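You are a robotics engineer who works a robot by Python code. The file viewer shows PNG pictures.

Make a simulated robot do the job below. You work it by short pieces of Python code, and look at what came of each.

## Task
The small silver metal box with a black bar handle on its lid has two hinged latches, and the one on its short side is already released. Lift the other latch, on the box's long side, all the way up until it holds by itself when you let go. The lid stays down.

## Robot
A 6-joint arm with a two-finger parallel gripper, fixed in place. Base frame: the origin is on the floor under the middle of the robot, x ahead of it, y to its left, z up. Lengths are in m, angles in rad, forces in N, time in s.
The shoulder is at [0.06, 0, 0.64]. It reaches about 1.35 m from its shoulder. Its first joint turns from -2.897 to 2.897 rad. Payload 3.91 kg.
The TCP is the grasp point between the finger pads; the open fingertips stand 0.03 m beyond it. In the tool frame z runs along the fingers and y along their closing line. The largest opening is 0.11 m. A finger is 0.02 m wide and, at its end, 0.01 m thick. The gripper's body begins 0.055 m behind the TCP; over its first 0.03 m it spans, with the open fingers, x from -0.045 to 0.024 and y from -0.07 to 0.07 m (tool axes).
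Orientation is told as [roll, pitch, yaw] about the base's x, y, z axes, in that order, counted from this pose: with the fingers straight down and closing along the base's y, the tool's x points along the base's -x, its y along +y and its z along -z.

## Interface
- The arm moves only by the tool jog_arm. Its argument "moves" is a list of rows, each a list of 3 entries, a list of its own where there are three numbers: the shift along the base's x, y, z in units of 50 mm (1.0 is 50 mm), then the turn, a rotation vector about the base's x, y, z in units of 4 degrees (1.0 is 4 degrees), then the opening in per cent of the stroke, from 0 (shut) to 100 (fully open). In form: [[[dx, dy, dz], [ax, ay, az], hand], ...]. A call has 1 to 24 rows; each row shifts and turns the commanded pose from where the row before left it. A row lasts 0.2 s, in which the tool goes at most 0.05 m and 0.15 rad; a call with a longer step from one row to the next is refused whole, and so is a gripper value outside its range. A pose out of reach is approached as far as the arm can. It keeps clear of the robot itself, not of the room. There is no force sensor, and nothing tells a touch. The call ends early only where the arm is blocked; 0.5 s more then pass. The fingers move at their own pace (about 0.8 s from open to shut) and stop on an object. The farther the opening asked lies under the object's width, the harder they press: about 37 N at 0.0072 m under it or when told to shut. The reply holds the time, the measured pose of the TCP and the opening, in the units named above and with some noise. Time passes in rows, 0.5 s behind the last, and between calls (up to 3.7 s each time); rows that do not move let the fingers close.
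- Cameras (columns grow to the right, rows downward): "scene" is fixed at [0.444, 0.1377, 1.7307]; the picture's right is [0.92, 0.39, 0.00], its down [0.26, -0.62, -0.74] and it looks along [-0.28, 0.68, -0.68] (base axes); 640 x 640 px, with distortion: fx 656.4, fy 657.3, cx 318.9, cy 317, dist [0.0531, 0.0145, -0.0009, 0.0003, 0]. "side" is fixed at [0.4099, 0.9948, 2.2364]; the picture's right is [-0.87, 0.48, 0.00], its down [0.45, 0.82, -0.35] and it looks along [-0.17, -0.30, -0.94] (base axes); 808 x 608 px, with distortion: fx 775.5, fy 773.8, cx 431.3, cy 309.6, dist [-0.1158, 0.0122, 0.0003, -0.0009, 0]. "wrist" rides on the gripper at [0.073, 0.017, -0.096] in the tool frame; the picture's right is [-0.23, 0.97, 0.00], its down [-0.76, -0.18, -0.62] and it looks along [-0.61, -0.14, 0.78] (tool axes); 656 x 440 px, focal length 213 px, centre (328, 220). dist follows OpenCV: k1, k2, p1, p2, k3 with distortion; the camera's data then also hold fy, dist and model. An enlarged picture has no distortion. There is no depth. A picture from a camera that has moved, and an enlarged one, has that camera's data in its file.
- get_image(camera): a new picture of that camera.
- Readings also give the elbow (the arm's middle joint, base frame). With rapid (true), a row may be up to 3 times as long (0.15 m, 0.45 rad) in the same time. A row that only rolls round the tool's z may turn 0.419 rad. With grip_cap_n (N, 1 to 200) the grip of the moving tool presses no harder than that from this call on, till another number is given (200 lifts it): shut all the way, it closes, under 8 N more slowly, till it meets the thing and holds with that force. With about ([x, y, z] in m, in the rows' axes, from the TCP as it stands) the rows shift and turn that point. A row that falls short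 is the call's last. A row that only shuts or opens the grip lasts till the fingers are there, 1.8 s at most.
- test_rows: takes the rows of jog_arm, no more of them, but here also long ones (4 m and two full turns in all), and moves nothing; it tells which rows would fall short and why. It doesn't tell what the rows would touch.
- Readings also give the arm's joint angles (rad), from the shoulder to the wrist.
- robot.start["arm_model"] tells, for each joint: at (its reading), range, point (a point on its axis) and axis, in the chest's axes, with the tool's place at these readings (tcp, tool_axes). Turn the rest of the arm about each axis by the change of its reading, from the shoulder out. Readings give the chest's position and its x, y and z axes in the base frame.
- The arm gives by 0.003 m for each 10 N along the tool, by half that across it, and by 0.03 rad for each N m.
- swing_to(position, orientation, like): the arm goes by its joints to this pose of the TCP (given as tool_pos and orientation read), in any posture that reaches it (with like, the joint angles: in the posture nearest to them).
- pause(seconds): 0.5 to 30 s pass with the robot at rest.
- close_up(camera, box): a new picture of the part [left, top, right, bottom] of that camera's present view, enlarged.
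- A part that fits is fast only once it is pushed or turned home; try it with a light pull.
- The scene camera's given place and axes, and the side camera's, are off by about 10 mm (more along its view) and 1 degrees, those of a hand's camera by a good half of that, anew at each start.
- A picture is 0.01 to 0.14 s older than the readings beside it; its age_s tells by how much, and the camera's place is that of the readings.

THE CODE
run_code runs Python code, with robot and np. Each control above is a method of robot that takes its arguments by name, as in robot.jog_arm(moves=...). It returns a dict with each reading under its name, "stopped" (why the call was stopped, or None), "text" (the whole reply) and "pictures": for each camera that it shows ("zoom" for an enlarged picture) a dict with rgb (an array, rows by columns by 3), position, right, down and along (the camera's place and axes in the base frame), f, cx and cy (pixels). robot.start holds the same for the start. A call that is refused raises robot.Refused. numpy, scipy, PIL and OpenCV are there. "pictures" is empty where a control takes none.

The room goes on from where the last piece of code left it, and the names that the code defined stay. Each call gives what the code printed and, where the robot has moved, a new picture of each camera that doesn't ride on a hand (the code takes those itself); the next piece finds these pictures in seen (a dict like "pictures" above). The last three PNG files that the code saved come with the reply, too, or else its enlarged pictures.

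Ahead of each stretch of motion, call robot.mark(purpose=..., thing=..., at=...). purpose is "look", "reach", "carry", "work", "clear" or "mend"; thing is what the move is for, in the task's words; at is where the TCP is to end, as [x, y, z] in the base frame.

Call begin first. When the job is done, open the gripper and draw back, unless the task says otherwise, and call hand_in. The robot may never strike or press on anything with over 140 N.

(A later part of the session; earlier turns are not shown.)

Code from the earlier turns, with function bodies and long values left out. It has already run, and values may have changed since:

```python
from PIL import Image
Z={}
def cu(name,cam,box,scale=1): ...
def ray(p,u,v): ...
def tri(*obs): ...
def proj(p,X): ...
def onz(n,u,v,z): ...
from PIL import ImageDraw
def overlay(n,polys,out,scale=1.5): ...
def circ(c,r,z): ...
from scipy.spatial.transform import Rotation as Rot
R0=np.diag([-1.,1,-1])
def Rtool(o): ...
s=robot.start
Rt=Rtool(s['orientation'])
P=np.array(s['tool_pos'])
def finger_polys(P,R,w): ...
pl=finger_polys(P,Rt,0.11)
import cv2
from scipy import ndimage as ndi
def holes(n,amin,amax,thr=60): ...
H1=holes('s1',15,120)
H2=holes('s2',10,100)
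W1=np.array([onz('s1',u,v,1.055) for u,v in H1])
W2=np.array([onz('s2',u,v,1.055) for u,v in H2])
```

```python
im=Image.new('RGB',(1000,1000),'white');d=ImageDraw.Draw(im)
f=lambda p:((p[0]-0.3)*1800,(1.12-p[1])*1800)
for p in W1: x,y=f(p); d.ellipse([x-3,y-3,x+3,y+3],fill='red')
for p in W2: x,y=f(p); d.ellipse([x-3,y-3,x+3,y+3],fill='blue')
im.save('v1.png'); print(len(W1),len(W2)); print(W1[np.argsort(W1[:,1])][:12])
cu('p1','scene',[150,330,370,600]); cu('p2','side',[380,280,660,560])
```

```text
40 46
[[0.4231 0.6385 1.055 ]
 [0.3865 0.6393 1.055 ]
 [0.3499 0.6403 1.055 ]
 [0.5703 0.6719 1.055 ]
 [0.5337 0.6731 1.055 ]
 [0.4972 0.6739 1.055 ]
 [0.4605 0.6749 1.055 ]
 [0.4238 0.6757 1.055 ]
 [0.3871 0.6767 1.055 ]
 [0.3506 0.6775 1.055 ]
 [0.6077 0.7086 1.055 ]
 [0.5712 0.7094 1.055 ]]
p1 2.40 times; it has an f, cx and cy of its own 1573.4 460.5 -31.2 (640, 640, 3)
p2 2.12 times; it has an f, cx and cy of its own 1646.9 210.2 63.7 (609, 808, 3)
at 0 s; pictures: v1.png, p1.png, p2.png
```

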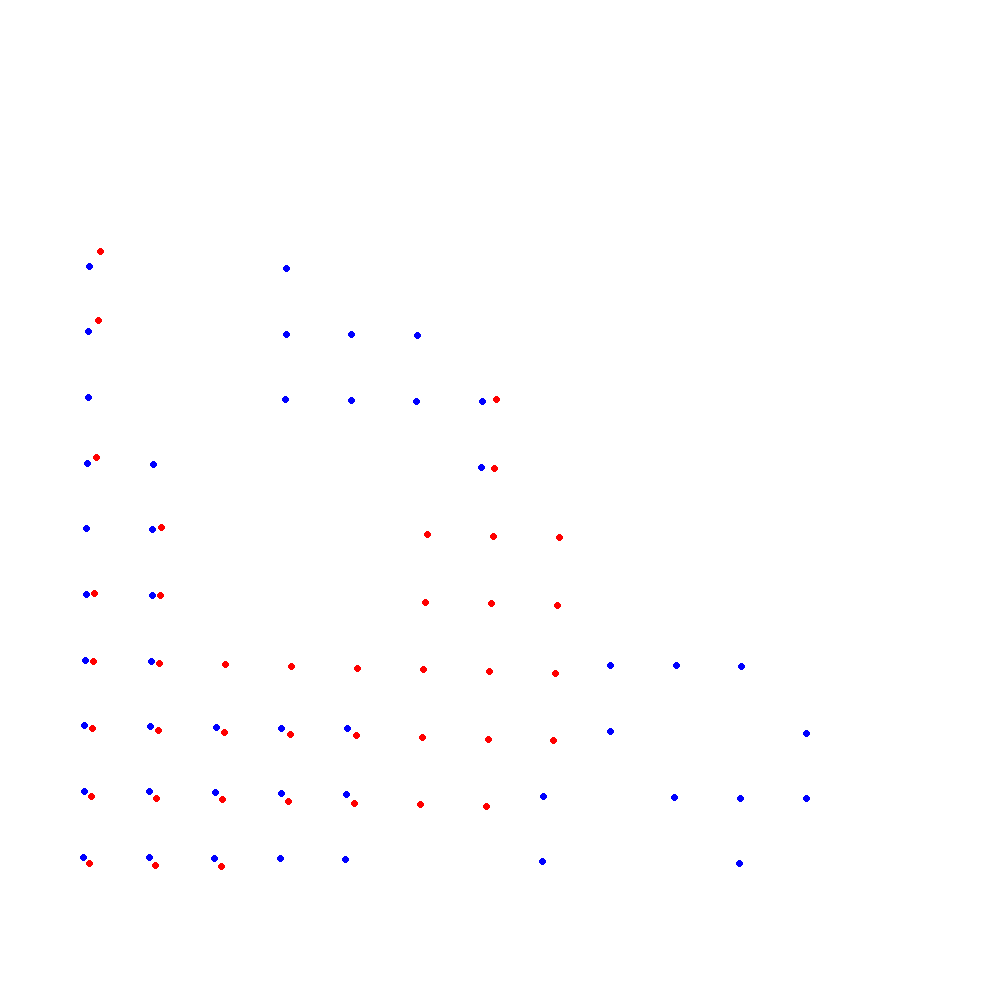

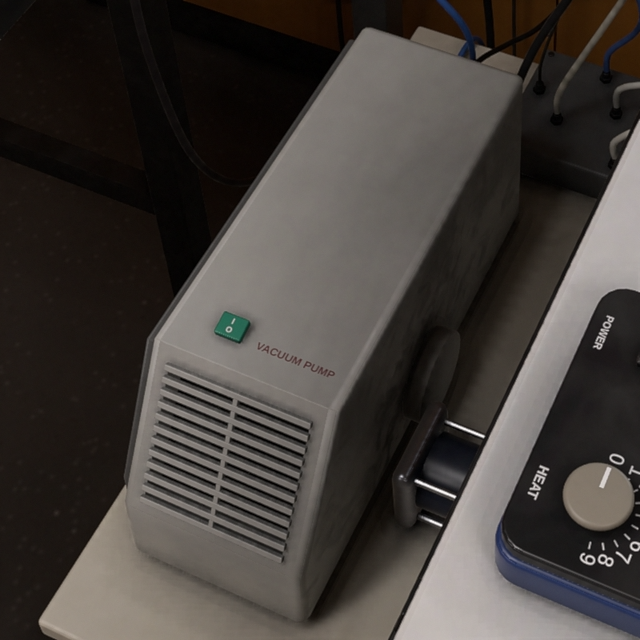

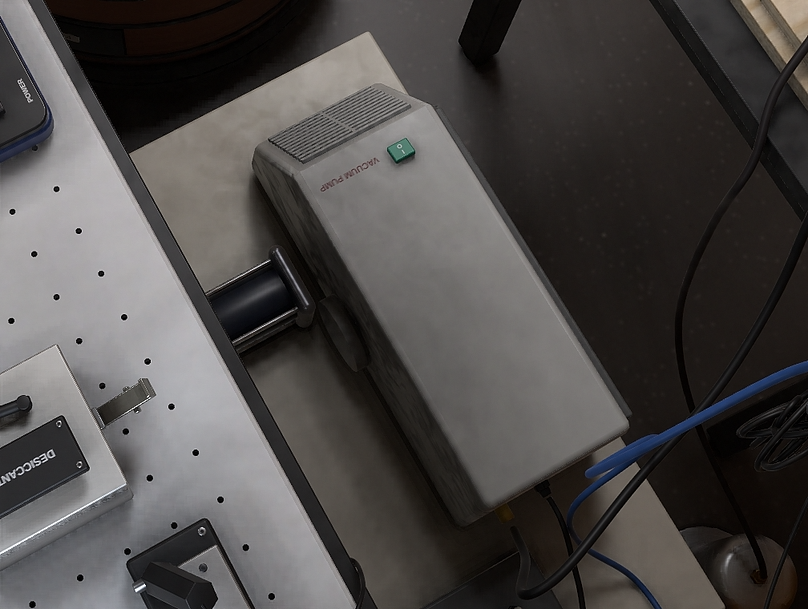

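```python
from scipy.optimize import least_squares
def camname(p):
    if np.allclose(p['position'],s['pictures']['scene']['position'],atol=1e-3): return 0
    if np.allclose(p['position'],s['pictures']['side']['position'],atol=1e-3): return 1
    return 2
def corr(p,C):
    c=C[camname(p)]; Rc=np.array([p['right'],p['down'],p['along']]).T
    U,_,Vt=np.linalg.svd(Rc); Rc=U@Vt
    Rn=Rc@Rot.from_rotvec(c[3:]).as_matrix(); q=dict(p); q['position']=p['position']+Rc@c[:3]
    q['right'],q['down'],q['along']=Rn.T; return q
gobs=[]
for (u,v),w in zip(H1,W1): gobs.append(('s1',u,v,round((w[0]-0.350-(w[1]-0.64)*0.018)/0.0368),round((w[1]-0.640+(w[0]-0.35)*0.025)/0.0376)))
for (u,v),w in zip(H2,W2): gobs.append(('s2',u,v,round((w[0]-0.3465-(w[1]-0.64)*0.01)/0.0364),round((w[1]-0.6435+(w[0]-0.35)*0.01)/0.0365)))
shared={'scr1':[('a',270,160),('b',468,231)],'scr2':[('a',288,106),('b',506,306)],'scr3':[('a',475,157),('b',341,396)],'scr4':[('a',460,212),('b',304,319)],
'postL':[('a',290,239),('b',403,191)],'postR':[('a',482,313),('b',230,257)],'rod':[('o1',629,181),('h2',282,219)],
'va':[('o3',338,254),('o2',297,118)],'ve':[('o3',492,404),('o2',210,112)],'vf':[('o3',305,339),('o2',282,73)],'vi':[('o3',422,462),('o2',216,70)],
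'pin':[('g1',282,206),('g2',234,331)],'gs':[('f3',261,101),('f4',260,118)],
'sw':[('p1',231,325),('p2',402,149),('f5',344,1)],
'shelf':[('p1',40,622),('p2',369,32)],
}
shared['sw']=shared['sw'][:2]
Z['w0']=robot.get_image(camera='wrist')['pictures']['wrist']
shared['sw'].append(('w0',726/2,229/2)); shared['shelf'].append(('w0',598/2,172/2))
shared['shelf']=shared['shelf'][:]
tp=lambda x,y,z:P+Rt@np.array([x,y,z])
known=[('f1',208,95,tp(.0095,.055,.03),3),('f1',205,205,tp(-.0095,.055,.03),3),('f2',388,69,tp(.0095,-.055,.03),3),('f2',440,165,tp(-.0095,-.055,.03),3),
('f3',492,239,tp(.0095,.055,.03),4),('f3',558,257,tp(-.0095,.055,.03),4),('f3',235,543,tp(-.0095,-.055,.03),4),('f4',247,470,tp(-.0095,.055,.03),10)]
def BA(shared,known,gobs,verbose=True):
    names=list(shared); X0=np.array([tri(*shared[k])[0] for k in names])
    x0=np.r_[np.zeros(18),0.35,0.64,1.055,0,0.0365,X0.ravel()]
    def res(x,split=False):
        C=x[:18].reshape(3,6); g=x[18:23]; X=x[23:].reshape(-1,3); cache={}
        def cam(n):
            if n not in cache: cache[n]=corr(Z[n],C)
            return cache[n]
        r=[(C/np.array([[.007,.007,.012,.014,.014,.014]]*2+[[.004,.004,.006,.008,.008,.008]])).ravel()]
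        c,s_=np.cos(g[3]),np.sin(g[3]); rg=[];rs=[];rk=[]
        for n,u,v,i,j in gobs: rg.append((proj(cam(n),[g[0]+g[4]*(c*i-s_*j),g[1]+g[4]*(s_*i+c*j),g[2]])-[u,v])/(0.5 if camname(Z[n])<2 else 1.5))
        for k,Xk in zip(names,X):
            for n,u,v in shared[k]: rs.append((proj(cam(n),Xk)-[u,v])/2)
        for n,u,v,Xk,sg in known: rk.append((proj(cam(n),Xk)-[u,v])/sg)
        if split: return r[0],np.array(rg),np.array(rs),np.array(rk)
        return np.concatenate(r+rg+rs+rk)
    o=least_squares(res,x0,loss='soft_l1',f_scale=2,x_scale=0.01)
    a,b,c,d=res(o.x,True); cov=np.linalg.inv(o.jac.T@o.jac); sd=np.sqrt(np.diag(cov))
    if verbose:
        print('C',o.x[:18].reshape(3,6)); print('grid',o.x[18:23],sd[18:23],'rms',b.std(),np.abs(b).max()); print('known',d.round(1).tolist())
        i=0
        for m,k in enumerate(names):
            n=len(shared[k]); print(k,o.x[23+3*m:26+3*m],sd[23+3*m:26+3*m],c[i:i+n].round(1).tolist()); i+=n
    return o.x[:18].reshape(3,6),o.x[18:23]
C,G=BA(shared,known,gobs)
```

```text
C [[ 0.0025  0.0101  0.0056 -0.0254 -0.0152 -0.0085]
 [-0.0028 -0.0031  0.0128  0.0005 -0.0035 -0.0064]
 [-0.0056  0.004   0.0005  0.0002 -0.004   0.0042]]
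grid [ 0.3475  0.6273  1.0205 -0.0032  0.0372] [0.003  0.0024 0.0021 0.0057 0.0003] rms 0.2612268067980228 1.405987286956588
known [[0.0, 0.3], [-0.0, -0.1], [0.2, -0.0], [-0.4, -0.1], [-0.8, 0.1], [-0.3, 0.4], [0.7, -0.5], [-0.4, 0.3]]
scr1 [0.4239 0.8037 1.1284] [0.0036 0.0033 0.0018] [[-0.3, -0.1], [-0.3, 0.2]]
scr2 [0.4239 0.8334 1.1288] [0.0036 0.0034 0.0018] [[-0.3, -0.1], [-0.3, 0.2]]
scr3 [0.4883 0.8331 1.1285] [0.004  0.0037 0.0018] [[-0.4, -0.1], [-0.4, 0.2]]
scr4 [0.488  0.8034 1.1287] [0.004  0.0036 0.0018] [[-0.1, -0.0], [-0.1, 0.1]]
postL [0.438  0.7783 1.1189] [0.0036 0.0033 0.0018] [[-0.1, -0.0], [-0.1, 0.1]]
postR [0.5028 0.7695 1.1185] [0.004  0.0036 0.0018] [[-0.4, -0.1], [-0.4, 0.2]]
rod [0.5183 0.7103 1.3432] [0.0041 0.0034 0.0015] [[1.1, 0.2], [0.7, -0.3]]
va [0.4923 0.5411 1.133 ] [0.0041 0.0034 0.0023] [[0.2, 0.0], [0.4, -0.2]]
ve [0.5527 0.5031 1.1333] [0.0045 0.0037 0.0024] [[-0.1, -0.0], [-0.2, 0.1]]
vf [0.488  0.5008 1.1347] [0.0041 0.0033 0.0024] [[0.0, 0.0], [0.1, -0.0]]
vi [0.5339 0.4721 1.1334] [0.0044 0.0036 0.0024] [[0.1, 0.0], [0.2, -0.1]]
pin [0.025  0.5909 1.419 ] [0.0015 0.0013 0.0018] [[-0.7, -0.3], [-0.5, 0.8]]
gs [-0.0566  0.6189  1.3015] [0.0012 0.0011 0.0013] [[70.3, 1.0], [0.8, -1.6]]
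sw [0.0268 0.6632 0.7287] [0.0021 0.002  0.0053] [[-0.3, -0.1], [-0.3, 0.3], [0.0, 0.1]]
shelf [-0.0641  0.4831  0.519 ] [0.0027 0.0021 0.0077] [[-0.3, -0.1], [-0.4, 0.3], [0.1, -0.3]]
at 0 s; pictures: none, as the robot has not moved
```

```python
del shared['gs']
C,G=BA(shared,known,gobs,False); print(C,G)
def tric(*obs):
    A=np.zeros((3,3));b=np.zeros(3);R=[]
    for n,u,v in obs:
        o,d=ray(corr(Z[n],C),u,v);M=np.eye(3)-np.outer(d,d);A+=M;b+=M@o;R.append((o,M))
    x=np.linalg.solve(A,b)
    return x,[round(float(np.linalg.norm(M@(x-o)))*1000,1) for o,M in R]
def onp(n,u,v,ax,val):
    o,d=ray(corr(Z[n],C),u,v);return o+d*(val-o[ax])/d[ax]
def overlay(n,polys,out,scale=1.5):
    im=Image.fromarray(Z[n]['rgb']); im=im.resize((int(im.width*scale),int(im.height*scale)),Image.LANCZOS); d=ImageDraw.Draw(im); p=corr(Z[n],C)
    for Pp,c in polys:
        q=[tuple(proj(p,X)*scale) for X in Pp]
        if len(q)==1: d.ellipse([q[0][0]-3,q[0][1]-3,q[0][0]+3,q[0][1]+3],outline=c)
        else: d.line(q,fill=c,width=1)
    im.save(out)
pts={'lid FL':(('a',158,291),('b',465,85)),'lid FR':(('a',530,400),('b',161,245)),'lid BL':(('a',227,100),('b',594,341)),
'hook inL':(('c',305,179),('e',177,256)),'hook inR':(('c',427,212),('e',122,286)),
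'plate topL':(('c',285,258),('e',157,209)),'plate topR':(('c',405,291),('e',100,238)),
'bar L':(('c',213,386),('e',164,191)),'bar R':(('c',387,437),('e',85,232)),
'open hook tipF':(('d',183,183),('e',692,286)),'open hook tipN':(('d',158,253),('e',662,234)),
'open plate endN':(('d',108,305),('e',685,230)),'open hingeN':(('d',428,478),('e',519,325)),'open hingeF':(('d',462,385),('e',548,386)),
'open barN':(('d',222,403),('e',617,259)),'rod tip':(('o1',629,181),('h2',282,219)),'rack c2':(('o3',168,298),('o2',349,66))}
for k,o in pts.items(): print(k,*tric(*o))
print('copper')
for o in [(('g1',412,333),('g2',190,555)),(('g1',520,290),('g2',190,555)),(('g1',400,172),('g2',182,388)),(('g1',510,135),('g2',215,490))]: 
    x,e=tric(*o); print(Rt.T@(x-P),e)
cu('e2','side',[305,440,337,472]); cu('e3','side',[372,448,412,484])
```

```text
[[ 0.0023  0.01    0.0054 -0.0257 -0.0151 -0.0078]
 [-0.0013 -0.0006  0.0145  0.0028 -0.0051 -0.005 ]
 [-0.0055  0.0038  0.0005 -0.0011 -0.0049  0.004 ]] [ 0.3475  0.6266  1.0209 -0.004   0.0372]
lid FL [0.4014 0.751  1.1039] [0.3, 0.3]
lid FR [0.5241 0.7502 1.1045] [0.5, 0.5]
lid BL [0.402  0.8553 1.105 ] [0.0, 0.0]
hook inL [0.4566 0.7541 1.1094] [0.4, 0.4]
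hook inR [0.4696 0.7542 1.1096] [0.3, 0.3]
plate topL [0.4564 0.7427 1.1083] [0.8, 0.8]
plate topR [0.4694 0.7425 1.1088] [0.4, 0.4]
bar L [0.4536 0.7365 1.0928] [0.4, 0.4]
bar R [0.4724 0.7363 1.0931] [0.2, 0.2]
open hook tipF [0.3614 0.81   1.0925] [0.2, 0.2]
open hook tipN [0.3619 0.797  1.0929] [0.2, 0.2]
open plate endN [0.357  0.7969 1.0826] [0.2, 0.2]
open hingeN [0.3979 0.7958 1.0709] [0.3, 0.3]
open hingeF [0.3982 0.8109 1.0725] [0.5, 0.5]
open barN [0.3727 0.7941 1.0751] [0.1, 0.1]
rod tip [0.518  0.7103 1.3429] [0.3, 0.3]
rack c2 [0.4385 0.5109 1.1116] [0.1, 0.1]
copper
[-0.1121  0.0469 -0.0646] [16.6, 16.6]
[-0.1371  0.0641 -0.0875] [0.5, 0.5]
[-0.1246  0.0201 -0.1543] [0.0, 0.0]
[-0.1381  0.0682 -0.1504] [1.4, 1.4]
e2 14.04 times; it has an f, cx and cy of its own 10886.4 1962.2 -1768.1 (609, 808, 3)
e3 14.04 times; it has an f, cx and cy of its own 10886.4 958.6 -1907.2 (609, 808, 3)
at 0 s; pictures: e2.png, e3.png
```

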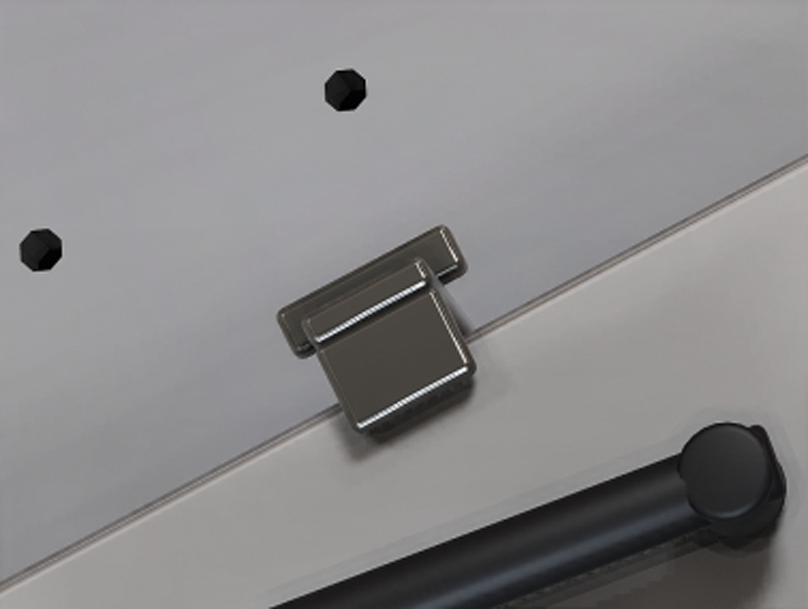

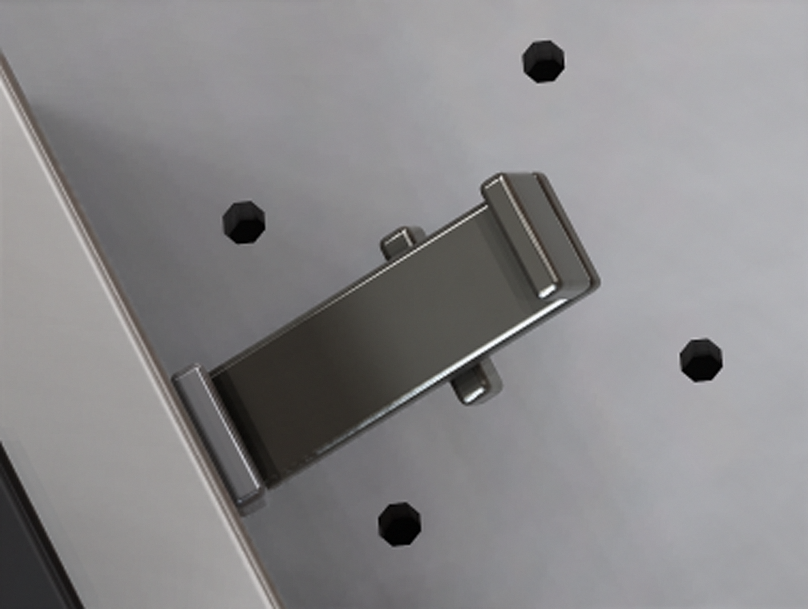

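```python
beta=np.radians(50)
Rg=Rot.from_rotvec([0,-beta,0]).as_matrix()@R0
W=0.045
corner_t=np.array([0.01,W/2,0.03])   # lower corner of the rear pad, tool frame
def tcp_for(c): return np.array(c)-Rg@corner_t
c_hook=np.array([0.463,0.757,1.106])
pre=tcp_for(c_hook)-0.045*Rg[:,2]
P0=np.array([-0.060,0.590,1.276])
def rows_line(d,rv,n,h0,h1):
    t=np.linspace(0,1,n+1); sgm=0.5-0.5*np.cos(np.pi*t); ds=np.diff(sgm)
    return [[list(map(float,np.array(d)*k/0.05)),list(map(float,np.degrees(np.array(rv))*k/4)),float(h0+(h1-h0)*min(1,sgm[i+1]*1.4))] for i,k in enumerate(ds)]
hW=W/0.11*100
rows=rows_line(pre-P0,[0,-beta,0],18,100,hW)
print(pre,max(np.linalg.norm(r[0]) for r in rows))
ext=[[list(0.045*Rg[:,2]/0.05),[0,0,0],hW],[[0,-0.9,-0.4],[0,0,0],hW]]
print(robot.test_rows(moves=rows+ext)['text'])
```

```text
[0.412  0.7345 1.1619] 0.8797401033865525
every row is in reach
at 0 s; pictures: scene, side
```

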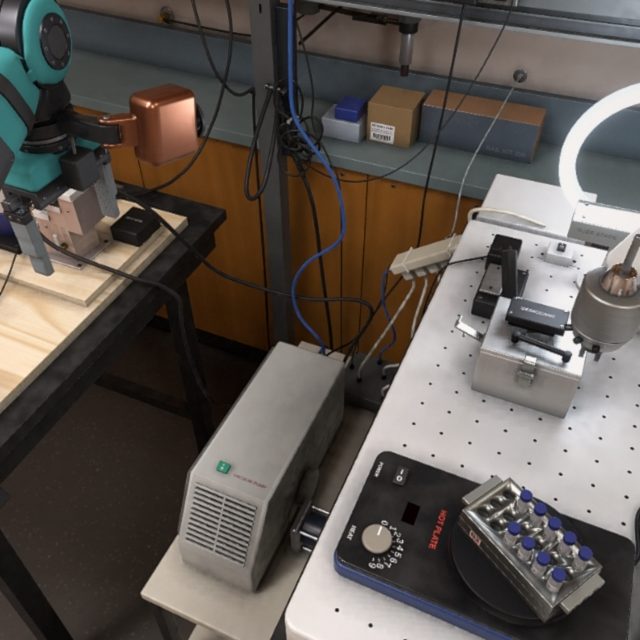

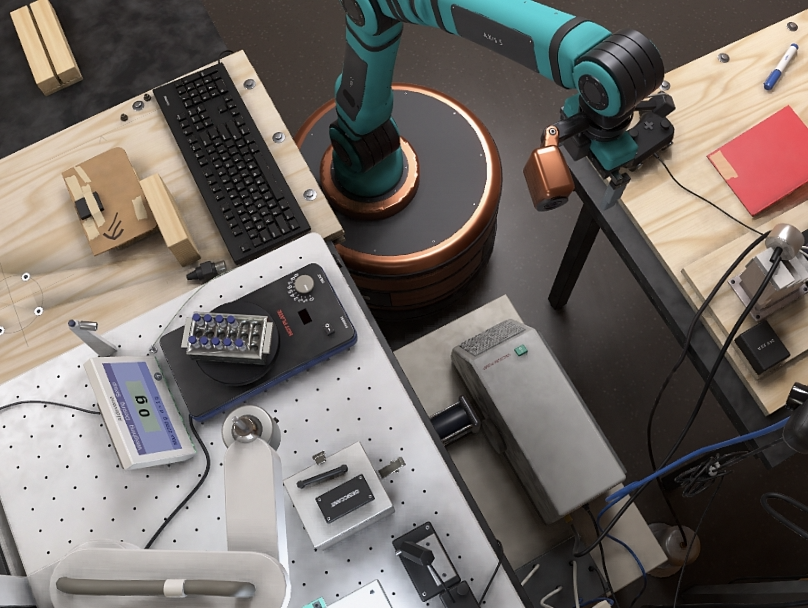

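```python
robot.mark(purpose='reach',thing="the latch on the box's long side",at=[float(v) for v in tcp_for(c_hook)])
r=robot.jog_arm(moves=rows); print(r['text']); cmd=pre.copy()
rw=robot.get_image(camera='wrist'); print(rw['text']); Z['w1']=rw['pictures']['wrist']
Image.fromarray(Z['w1']['rgb']).resize((1312,880),Image.LANCZOS).save('w.png')
cu('k1','scene',[440,260,580,400]); cu('k2','side',[290,410,410,530])
```

```text
time_s: 5.0
tool_pos: [0.4109, 0.7349, 1.1641]
orientation: [0.0, -0.871, -0.002]
opening: 0.045
joint angles: [-1.314, 0.293, 0.0, 1.168, -0.843, 1.447, 1.325]
elbow: [0.1162, 0.2102, 1.1955]
joints allow a turn about the tool's z of: [1.571, -4.189]
chest position: [0.0613, 0.0027, 0.6393]
chest axes: [[1.0, 0.0, -0.0019], [0.0, 1.0, -0.0033], [0.0019, 0.0033, 1.0]]
taken
k1 4.59 times; it has an f, cx and cy of its own 3013.0 -551.3 260.3 (640, 640, 3)
k2 4.95 times; it has an f, cx and cy of its own 3841.8 811.0 -499.3 (609, 808, 3)
at 5 s; pictures: scene, side, w.png, k1.png, k2.png
```

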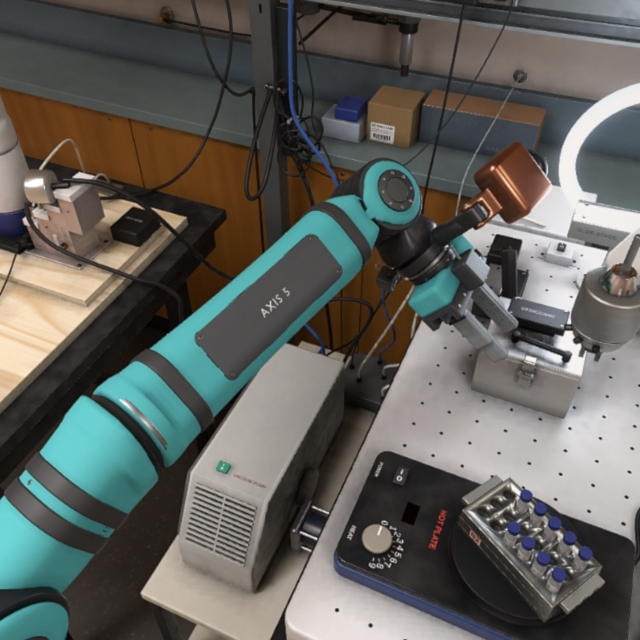

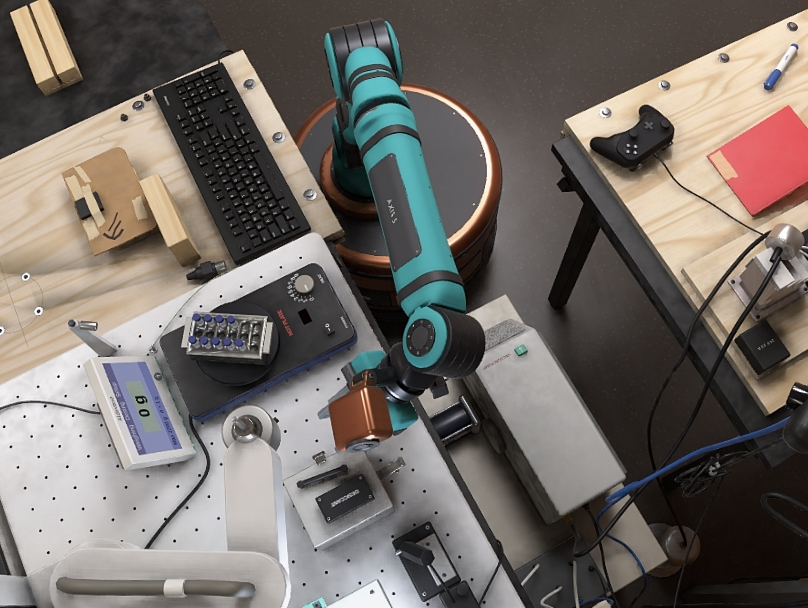

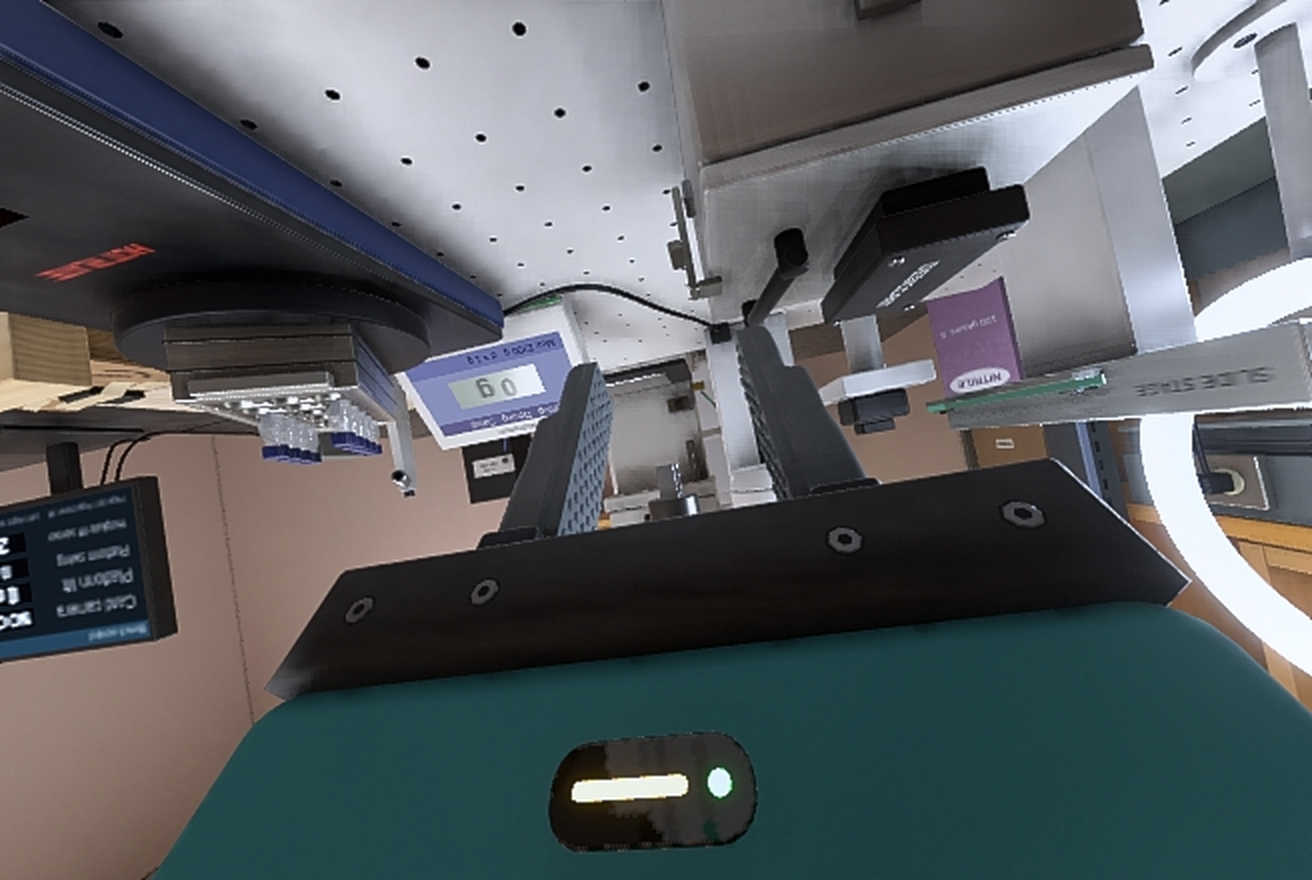

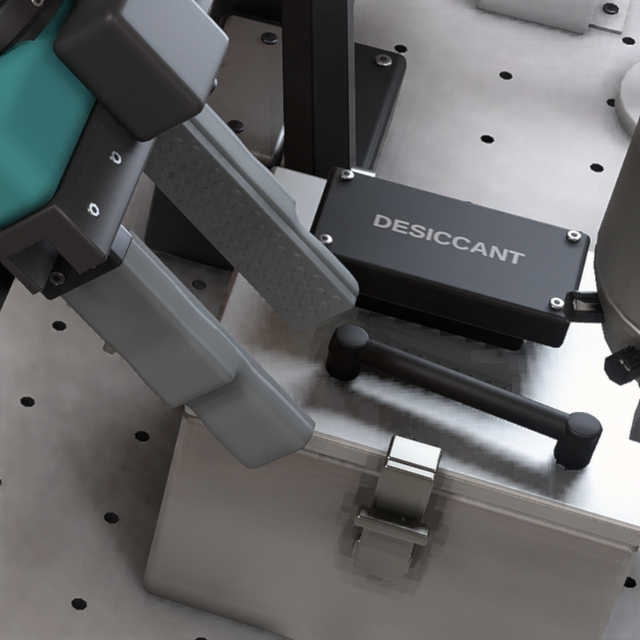

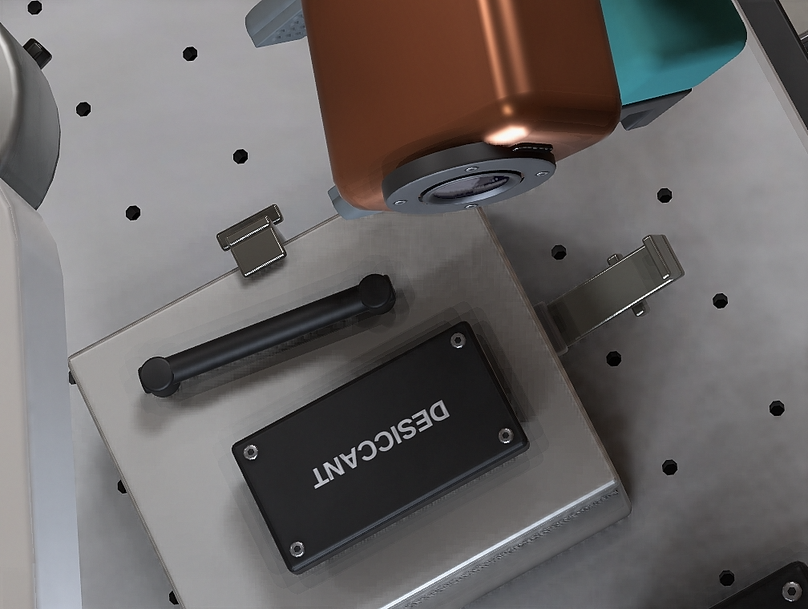

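```python
P1=np.array(r['tool_pos']);R1=Rtool(r['orientation'])
cu('m1','wrist',[305,80,425,190],2); cu('m2','wrist',[270,150,400,240],2); cu('m3','scene',[470,300,550,380],1.5)
```

```text
m1 4.00 times; it has an f, cx and cy of its own 850.9 180.0 560.0 (440, 656, 3)
m2 4.89 times; it has an f, cx and cy of its own 1040.0 293.8 342.2 (440, 656, 3)
m3 8.04 times; it has an f, cx and cy of its own 5274.3 -1207.1 135.7 (640, 640, 3)
at 5 s; pictures: m1.png, m2.png, m3.png
```

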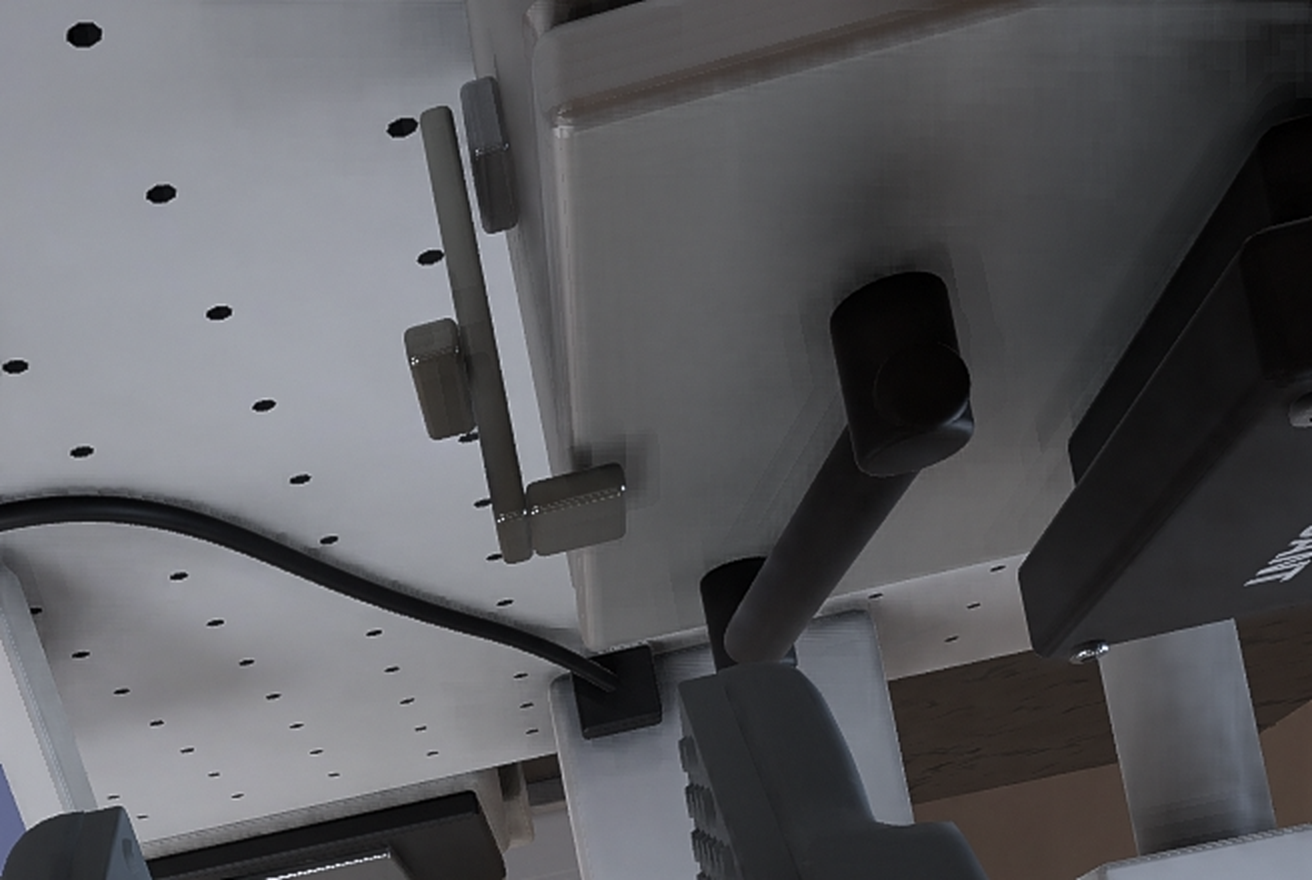

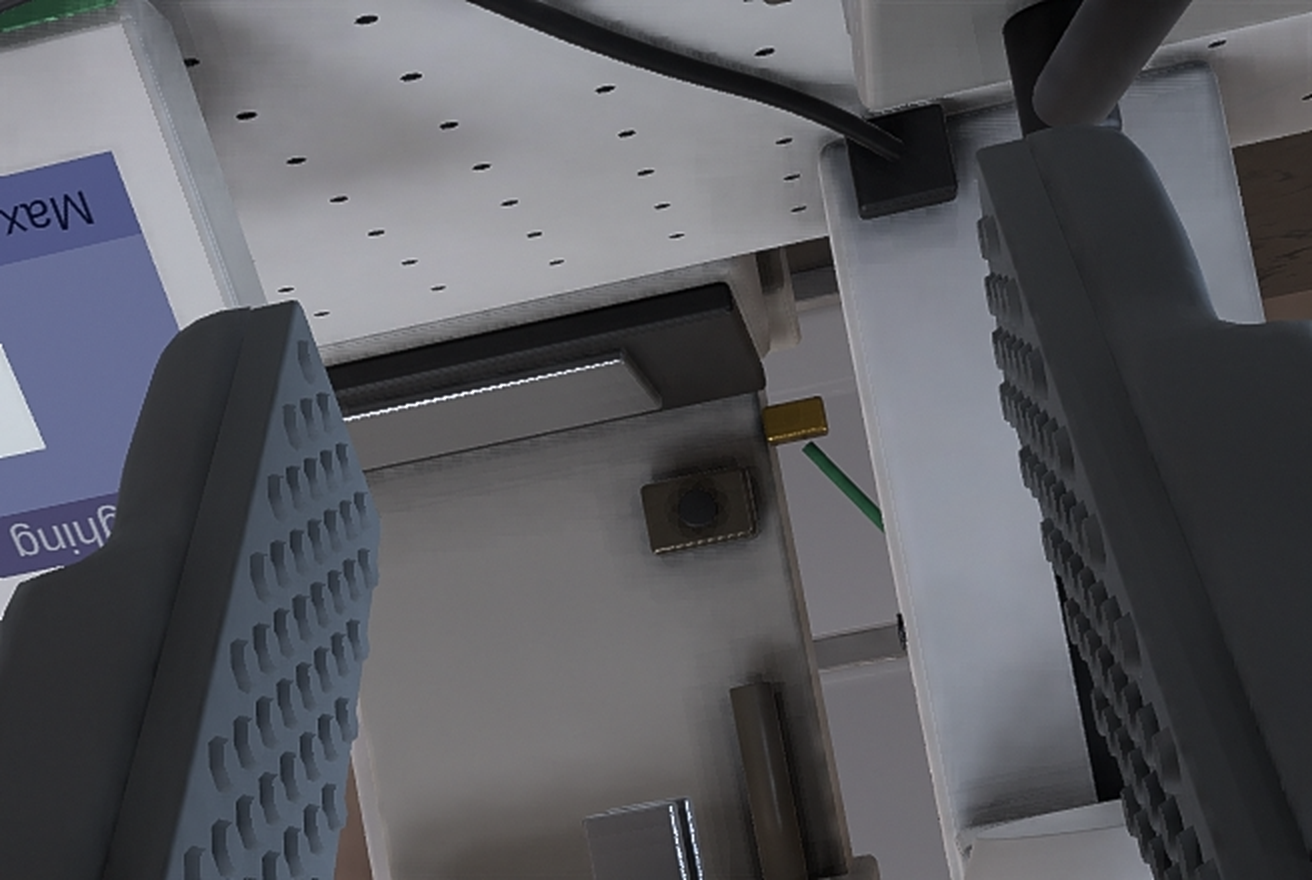

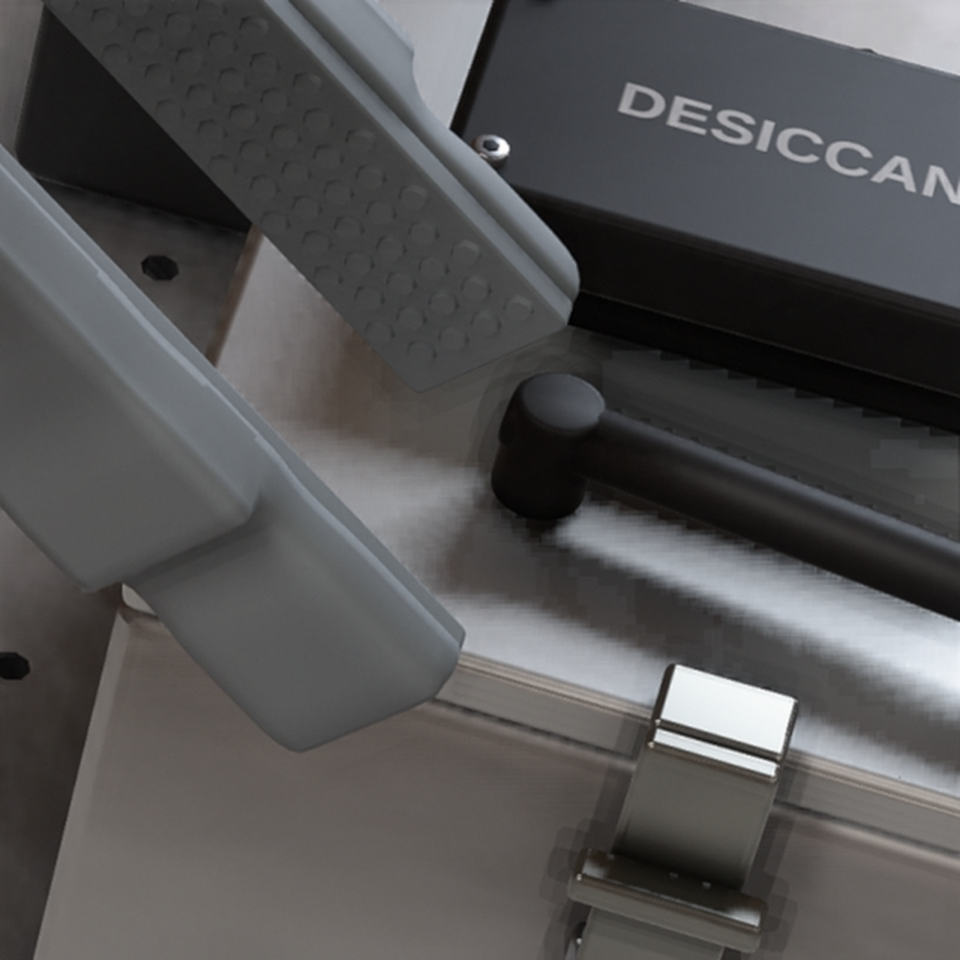

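```python
for n in ('w0','f1','f2','w1','m1','m2'): print(n,Z[n]['position'],Z[n]['along'])
Rc0=np.array([Z['w0']['right'],Z['w0']['down'],Z['w0']['along']]).T
Rct=Rt.T@Rc0; U,_,Vt=np.linalg.svd(Rct); Rct=U@Vt; pct=np.array([0.073,0.017,-0.096])
cu('m4','wrist',[130,0,360,150],2)
Hw=holes('m4',8,500,70); gw=[]
for u,v in Hw:
    w=onp('m4',u,v,2,G[2]); i,j=(w[0]-G[0])/G[4],(w[1]-G[1])/G[4]; print(round(u),round(v),round(i,2),round(j,2))
```

```text
w0 [-0.1321  0.6083  1.3705] [ 0.6057 -0.1429 -0.7828]
f1 [-0.1321  0.6083  1.3705] [ 0.6057 -0.1429 -0.7828]
f2 [-0.1321  0.6083  1.3705] [ 0.6057 -0.1429 -0.7828]
w1 [0.2898 0.7501 1.1696] [ 0.9891 -0.1418 -0.0388]
m1 [0.2898 0.7501 1.1696] [ 0.9891 -0.1418 -0.0388]
m2 [0.2898 0.7501 1.1696] [ 0.9891 -0.1418 -0.0388]
m4 2.85 times; it has an f, cx and cy of its own 606.7 564.7 627.5 (440, 656, 3)
369 41 2.06 2.05
231 89 2.06 1.05
547 123 3.05 3.04
103 135 2.07 0.06
427 161 3.05 2.05
315 196 3.06 1.05
566 211 4.05 3.04
208 230 3.06 0.06
466 240 4.05 2.05
371 268 4.05 1.05
494 297 5.04 2.05
411 320 5.05 1.05
530 372 7.04 2.05
at 5 s; pictures: m4.png
```

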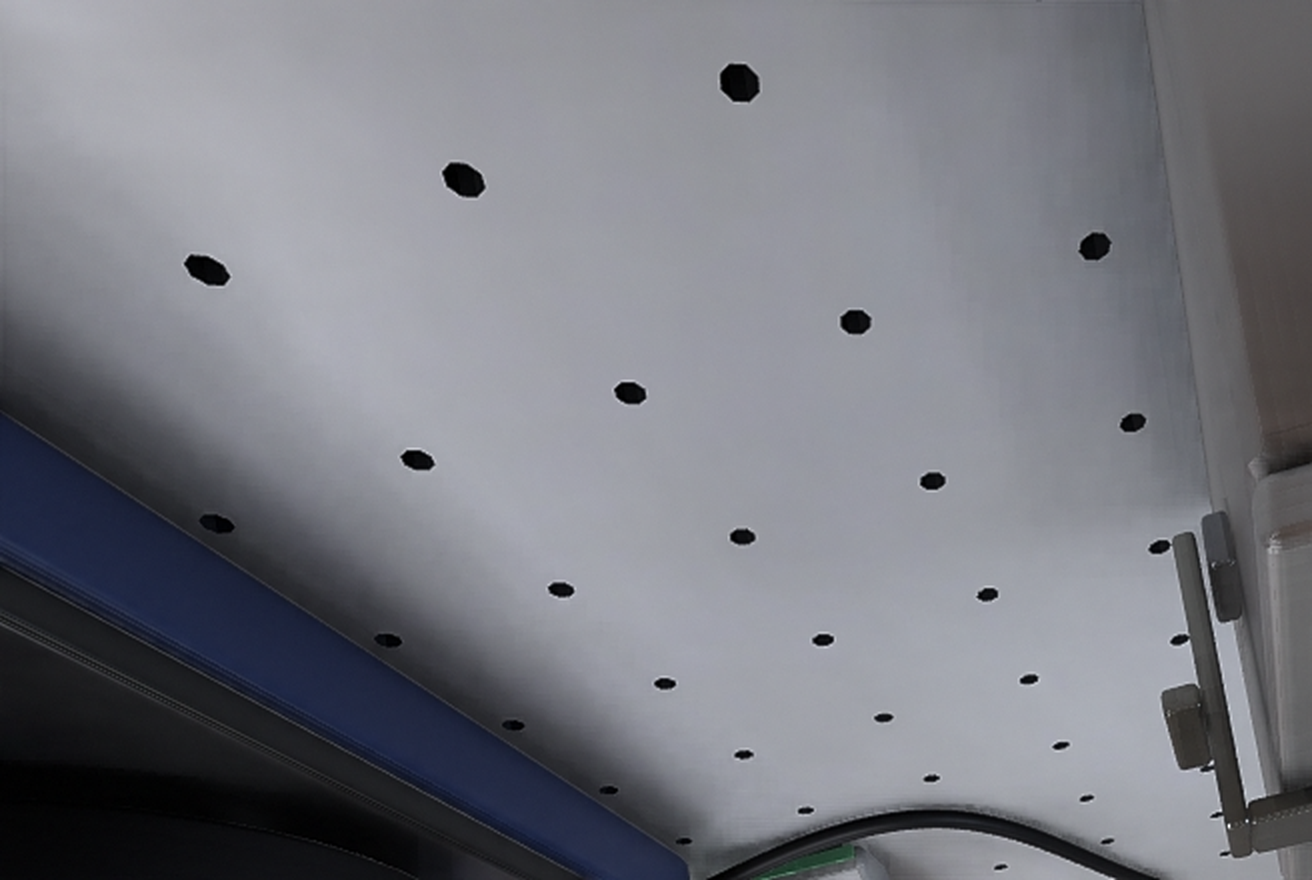

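```python
for u,v in Hw:
    w=onp('m4',u,v,2,G[2]); gobs.append(('m4',u,v,round((w[0]-G[0])/G[4]),round((w[1]-G[1])/G[4])))
shared['hookL']=[('c',305,179),('e',177,256),('m1',623/2,488/2)]
shared['hookR']=[('c',427,212),('e',122,286),('m1',624/2,536/2)]
shared['plateL']=[('c',285,258),('e',157,209),('m1',500/2,520/2)]
shared['lidFL']=[('a',158,291),('b',465,85),('m1',562/2,122/2)]
shared['scr4']=[('a',460,212),('b',304,319),('m1',1090/2,652/2)]
# finger observations: picture,u,v,stop,sign x,sign y,opening,sigma
fobs=[('f1',208,95,0,1,1,.11,2),('f1',205,205,0,-1,1,.11,2),('f2',388,69,0,1,-1,.11,2),('f2',440,165,0,-1,-1,.11,2),
('f3',492,239,0,1,1,.11,3),('f3',558,257,0,-1,1,.11,3),('f3',235,543,0,-1,-1,.11,3),
('m2',979/2,151/2,1,1,1,.045,1.5),('m2',298/2,301/2,1,1,-1,.045,1.5),('m2',381/2,520/2,1,-1,-1,.045,2),
('m3',422/1.5,392/1.5,1,1,1,.045,2),('m3',568/1.5,322/1.5,1,-1,1,.045,2),('m3',465/1.5,637/1.5,1,-1,-1,.045,3)]
stops=[(P,Rt),(P1,R1)]
stop_of={'w0':0,'f1':0,'f2':0,'w1':1,'m1':1,'m2':1,'m4':1}
def BA2():
    names=list(shared); X0=np.array([tric(*shared[k])[0] for k in names]); ns=len(stops); o1=26+6*ns
    x0=np.r_[C.ravel(),G,0.0095,0.0005,0.03,np.zeros(6*ns),X0.ravel()]
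    def unpack(x):
        Cc=x[:18].reshape(3,6); T=[(p+d[:3],Rot.from_rotvec(d[3:]).as_matrix()@R) for (p,R),d in zip(stops,x[26:o1].reshape(-1,6))]
        cache={}
        def cam(n):
            if n not in cache:
                p=dict(Z[n])
                if n in stop_of:
                    Pp,R=T[stop_of[n]]; p['position']=Pp+R@pct; p['right'],p['down'],p['along']=(R@Rct).T
                cache[n]=corr(p,Cc)
            return cache[n]
        return Cc,T,cam
    def res(x,split=False):
        Cc,T,cam=unpack(x); g=x[18:23]; fg=x[23:26]; X=x[o1:].reshape(-1,3)
        r=[(Cc/np.array([[.007,.007,.012,.014,.014,.014]]*2+[[.004,.004,.006,.008,.008,.008]])).ravel(),(fg-[.0095,.0005,.03])/.0005,(x[26:o1].reshape(-1,6)/np.array([.001]*3+[.003]*3)).ravel()]
        c,s_=np.cos(g[3]),np.sin(g[3]); rg=[];rs=[];rk=[]
        for n,u,v,i,j in gobs: rg.append((proj(cam(n),[g[0]+g[4]*(c*i-s_*j),g[1]+g[4]*(s_*i+c*j),g[2]])-[u,v])/0.4)
        for k,Xk in zip(names,X):
            for n,u,v in shared[k]: rs.append((proj(cam(n),Xk)-[u,v])/2)
        for n,u,v,k,sx,sy,w,sg in fobs: rk.append((proj(cam(n),T[k][0]+T[k][1]@np.array([sx*fg[0],sy*(w/2+fg[1]),fg[2]]))-[u,v])/sg)
        if split: return np.array(rg),np.array(rs),np.array(rk)
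        return np.concatenate(r+rg+rs+rk)
    o=least_squares(res,x0,loss='soft_l1',f_scale=2,x_scale=0.01); b,c,d=res(o.x,True); Cc,T,cam=unpack(o.x)
    print(Cc,'\ngrid',o.x[18:23],b.std(),'finger',o.x[23:26],'\nposes',o.x[26:o1].reshape(-1,6),'\n',d.round(1).tolist())
    i=0; XX={}
    for m,k in enumerate(names):
        n=len(shared[k]); XX[k]=o.x[o1+3*m:o1+3+3*m]; print(k,XX[k],c[i:i+n].round(1).tolist()); i+=n
    return Cc,o.x[18:23],T,XX,cam,o.x[23:26]
C,G,T,XX,cam,fg=BA2()
cn=T[1][0]+T[1][1]@corner_t; print('corner now',cn)
def onq(n,u,v,ax,val):
    o,d=ray(cam(n),u,v);return o+d*(val-o[ax])/d[ax]
xl=XX['hookL'][0]-0.0005
for k,(u,v) in {'hook bottom inner':(623,462),'hook top inner':(626,490),'plate bottom outer':(419,110),'plate bottom inner':(449,105),'plate top outer':(496,521),'mount top':(490,150),'mount bottom':(476,77)}.items(): print(k,onq('m1',u/2,v/2,0,xl))
print('finger back',T[1][1].T@(onq('m2',1120/2,135/2,0,cn[0]-0.001)-T[1][0]))
```

```text
[[ 0.0078  0.0086  0.0016 -0.0259 -0.019  -0.0116]
 [-0.0016  0.0003  0.0053  0.0009 -0.0049 -0.0108]
 [-0.005   0.0038 -0.0011 -0.003  -0.0018  0.0045]] 
grid [0.35   0.6302 1.019  0.0015 0.0374] 0.3067662375745182 finger [0.0096 0.001  0.03  ] 
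poses [[-0.0001  0.0005  0.0003  0.0001  0.0006  0.0001]
 [-0.0001 -0.0004 -0.0001 -0.0002 -0.0012 -0.0003]] 
 [[0.2, 0.5], [-0.0, -0.7], [0.8, -0.3], [-0.3, -0.9], [-0.3, -0.2], [0.4, 0.3], [-0.2, 0.2], [-0.2, 0.1], [-0.1, -0.1], [-0.5, 1.2], [-0.5, -0.5], [0.2, 0.7], [0.5, -0.9]]
scr1 [0.4261 0.8081 1.1277] [[-0.2, -0.1], [-0.2, 0.1]]
scr2 [0.426  0.8379 1.1281] [[-0.2, -0.1], [-0.2, 0.1]]
scr3 [0.4908 0.838  1.1279] [[-0.4, -0.1], [-0.4, 0.2]]
scr4 [0.4906 0.8083 1.1278] [[-0.2, -0.1], [0.2, 0.4], [-0.3, 0.1]]
postL [0.4404 0.7825 1.1182] [[-0.1, -0.0], [-0.1, 0.0]]
postR [0.5056 0.7741 1.1177] [[-0.3, -0.1], [-0.4, 0.2]]
rod [0.5216 0.7146 1.3441] [[1.2, 0.2], [0.7, -0.3]]
va [0.4963 0.5442 1.1323] [[0.2, 0.0], [0.4, -0.2]]
ve [0.5572 0.5062 1.1326] [[-0.1, -0.0], [-0.3, 0.1]]
vf [0.4921 0.5036 1.134 ] [[0.0, 0.0], [0.1, -0.0]]
vi [0.5385 0.475  1.1326] [[0.1, 0.0], [0.2, -0.1]]
pin [0.0257 0.592  1.4205] [[-0.4, -0.2], [-0.3, 0.5]]
sw [0.0271 0.6645 0.7254] [[-0.2, -0.1], [-0.3, 0.2], [-0.1, -0.2]]
shelf [-0.0639  0.4826  0.514 ] [[-0.2, -0.1], [-0.4, 0.2], [-0.1, -0.5]]
hookL [0.4595 0.7588 1.1086] [[-0.4, -0.3], [-1.3, 0.3], [-0.1, -0.3]]
hookR [0.4725 0.759  1.1089] [[-0.3, -0.2], [-1.0, 0.1], [0.1, -0.3]]
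plateL [0.4598 0.7466 1.1085] [[-0.3, -0.5], [-4.2, -0.7], [0.5, -1.1]]
lidFL [0.4039 0.7554 1.104 ] [[0.1, -0.9], [-0.8, -0.2], [-0.1, -0.3]]
corner now [0.4274 0.757  1.137 ]
hook bottom inner [0.459  0.7593 1.1064]
hook top inner [0.459  0.759  1.1092]
plate bottom outer [0.459  0.7459 1.0662]
plate bottom inner [0.459  0.749  1.0665]
plate top outer [0.459  0.7459 1.1092]
mount top [0.459  0.7522 1.0721]
mount bottom [0.459  0.7522 1.0645]
finger back [0.0094 0.0324 0.0282]
at 5 s; pictures: none, as the robot has not moved
```

```python
tgt=np.array([0.4655,0.7615,1.106]); d=tgt-cn; print(d)
robot.mark(purpose='reach',thing="the latch on the box's long side",at=[float(v) for v in tcp_for(tgt)])
r=robot.jog_arm(moves=rows_line(d,[0,0,0],6,hW,hW)); print(r['text']); cmd=cmd+d
P2=np.array(r['tool_pos']);R2=Rtool(r['orientation'])
cu('n1','wrist',[300,120,420,220],2); cu('n2','scene',[490,325,560,395],1.5); cu('n3','wrist',[130,0,360,150],1)
```

```text
[ 0.0381  0.0045 -0.031 ]
time_s: 6.7
tool_pos: [0.4489, 0.738, 1.1313]
orientation: [0.0, -0.871, -0.002]
opening: 0.045
joint angles: [-1.269, 0.312, 0.0, 1.201, -0.84, 1.379, 1.332]
elbow: [0.126, 0.2157, 1.1872]
joints allow a turn about the tool's z of: [1.571, -4.189]
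chest position: [0.0614, 0.0028, 0.6392]
chest axes: [[1.0, 0.0, -0.0021], [0.0, 1.0, -0.0034], [0.0021, 0.0034, 1.0]]
n1 4.40 times; it has an f, cx and cy of its own 936.0 187.2 440.0 (440, 656, 3)
n2 9.19 times; it has an f, cx and cy of its own 6033.0 -1562.5 -73.8 (640, 640, 3)
n3 2.85 times; it has an f, cx and cy of its own 606.7 564.7 627.5 (440, 656, 3)
at 7 s; pictures: scene, side, n1.png, n2.png, n3.png
```

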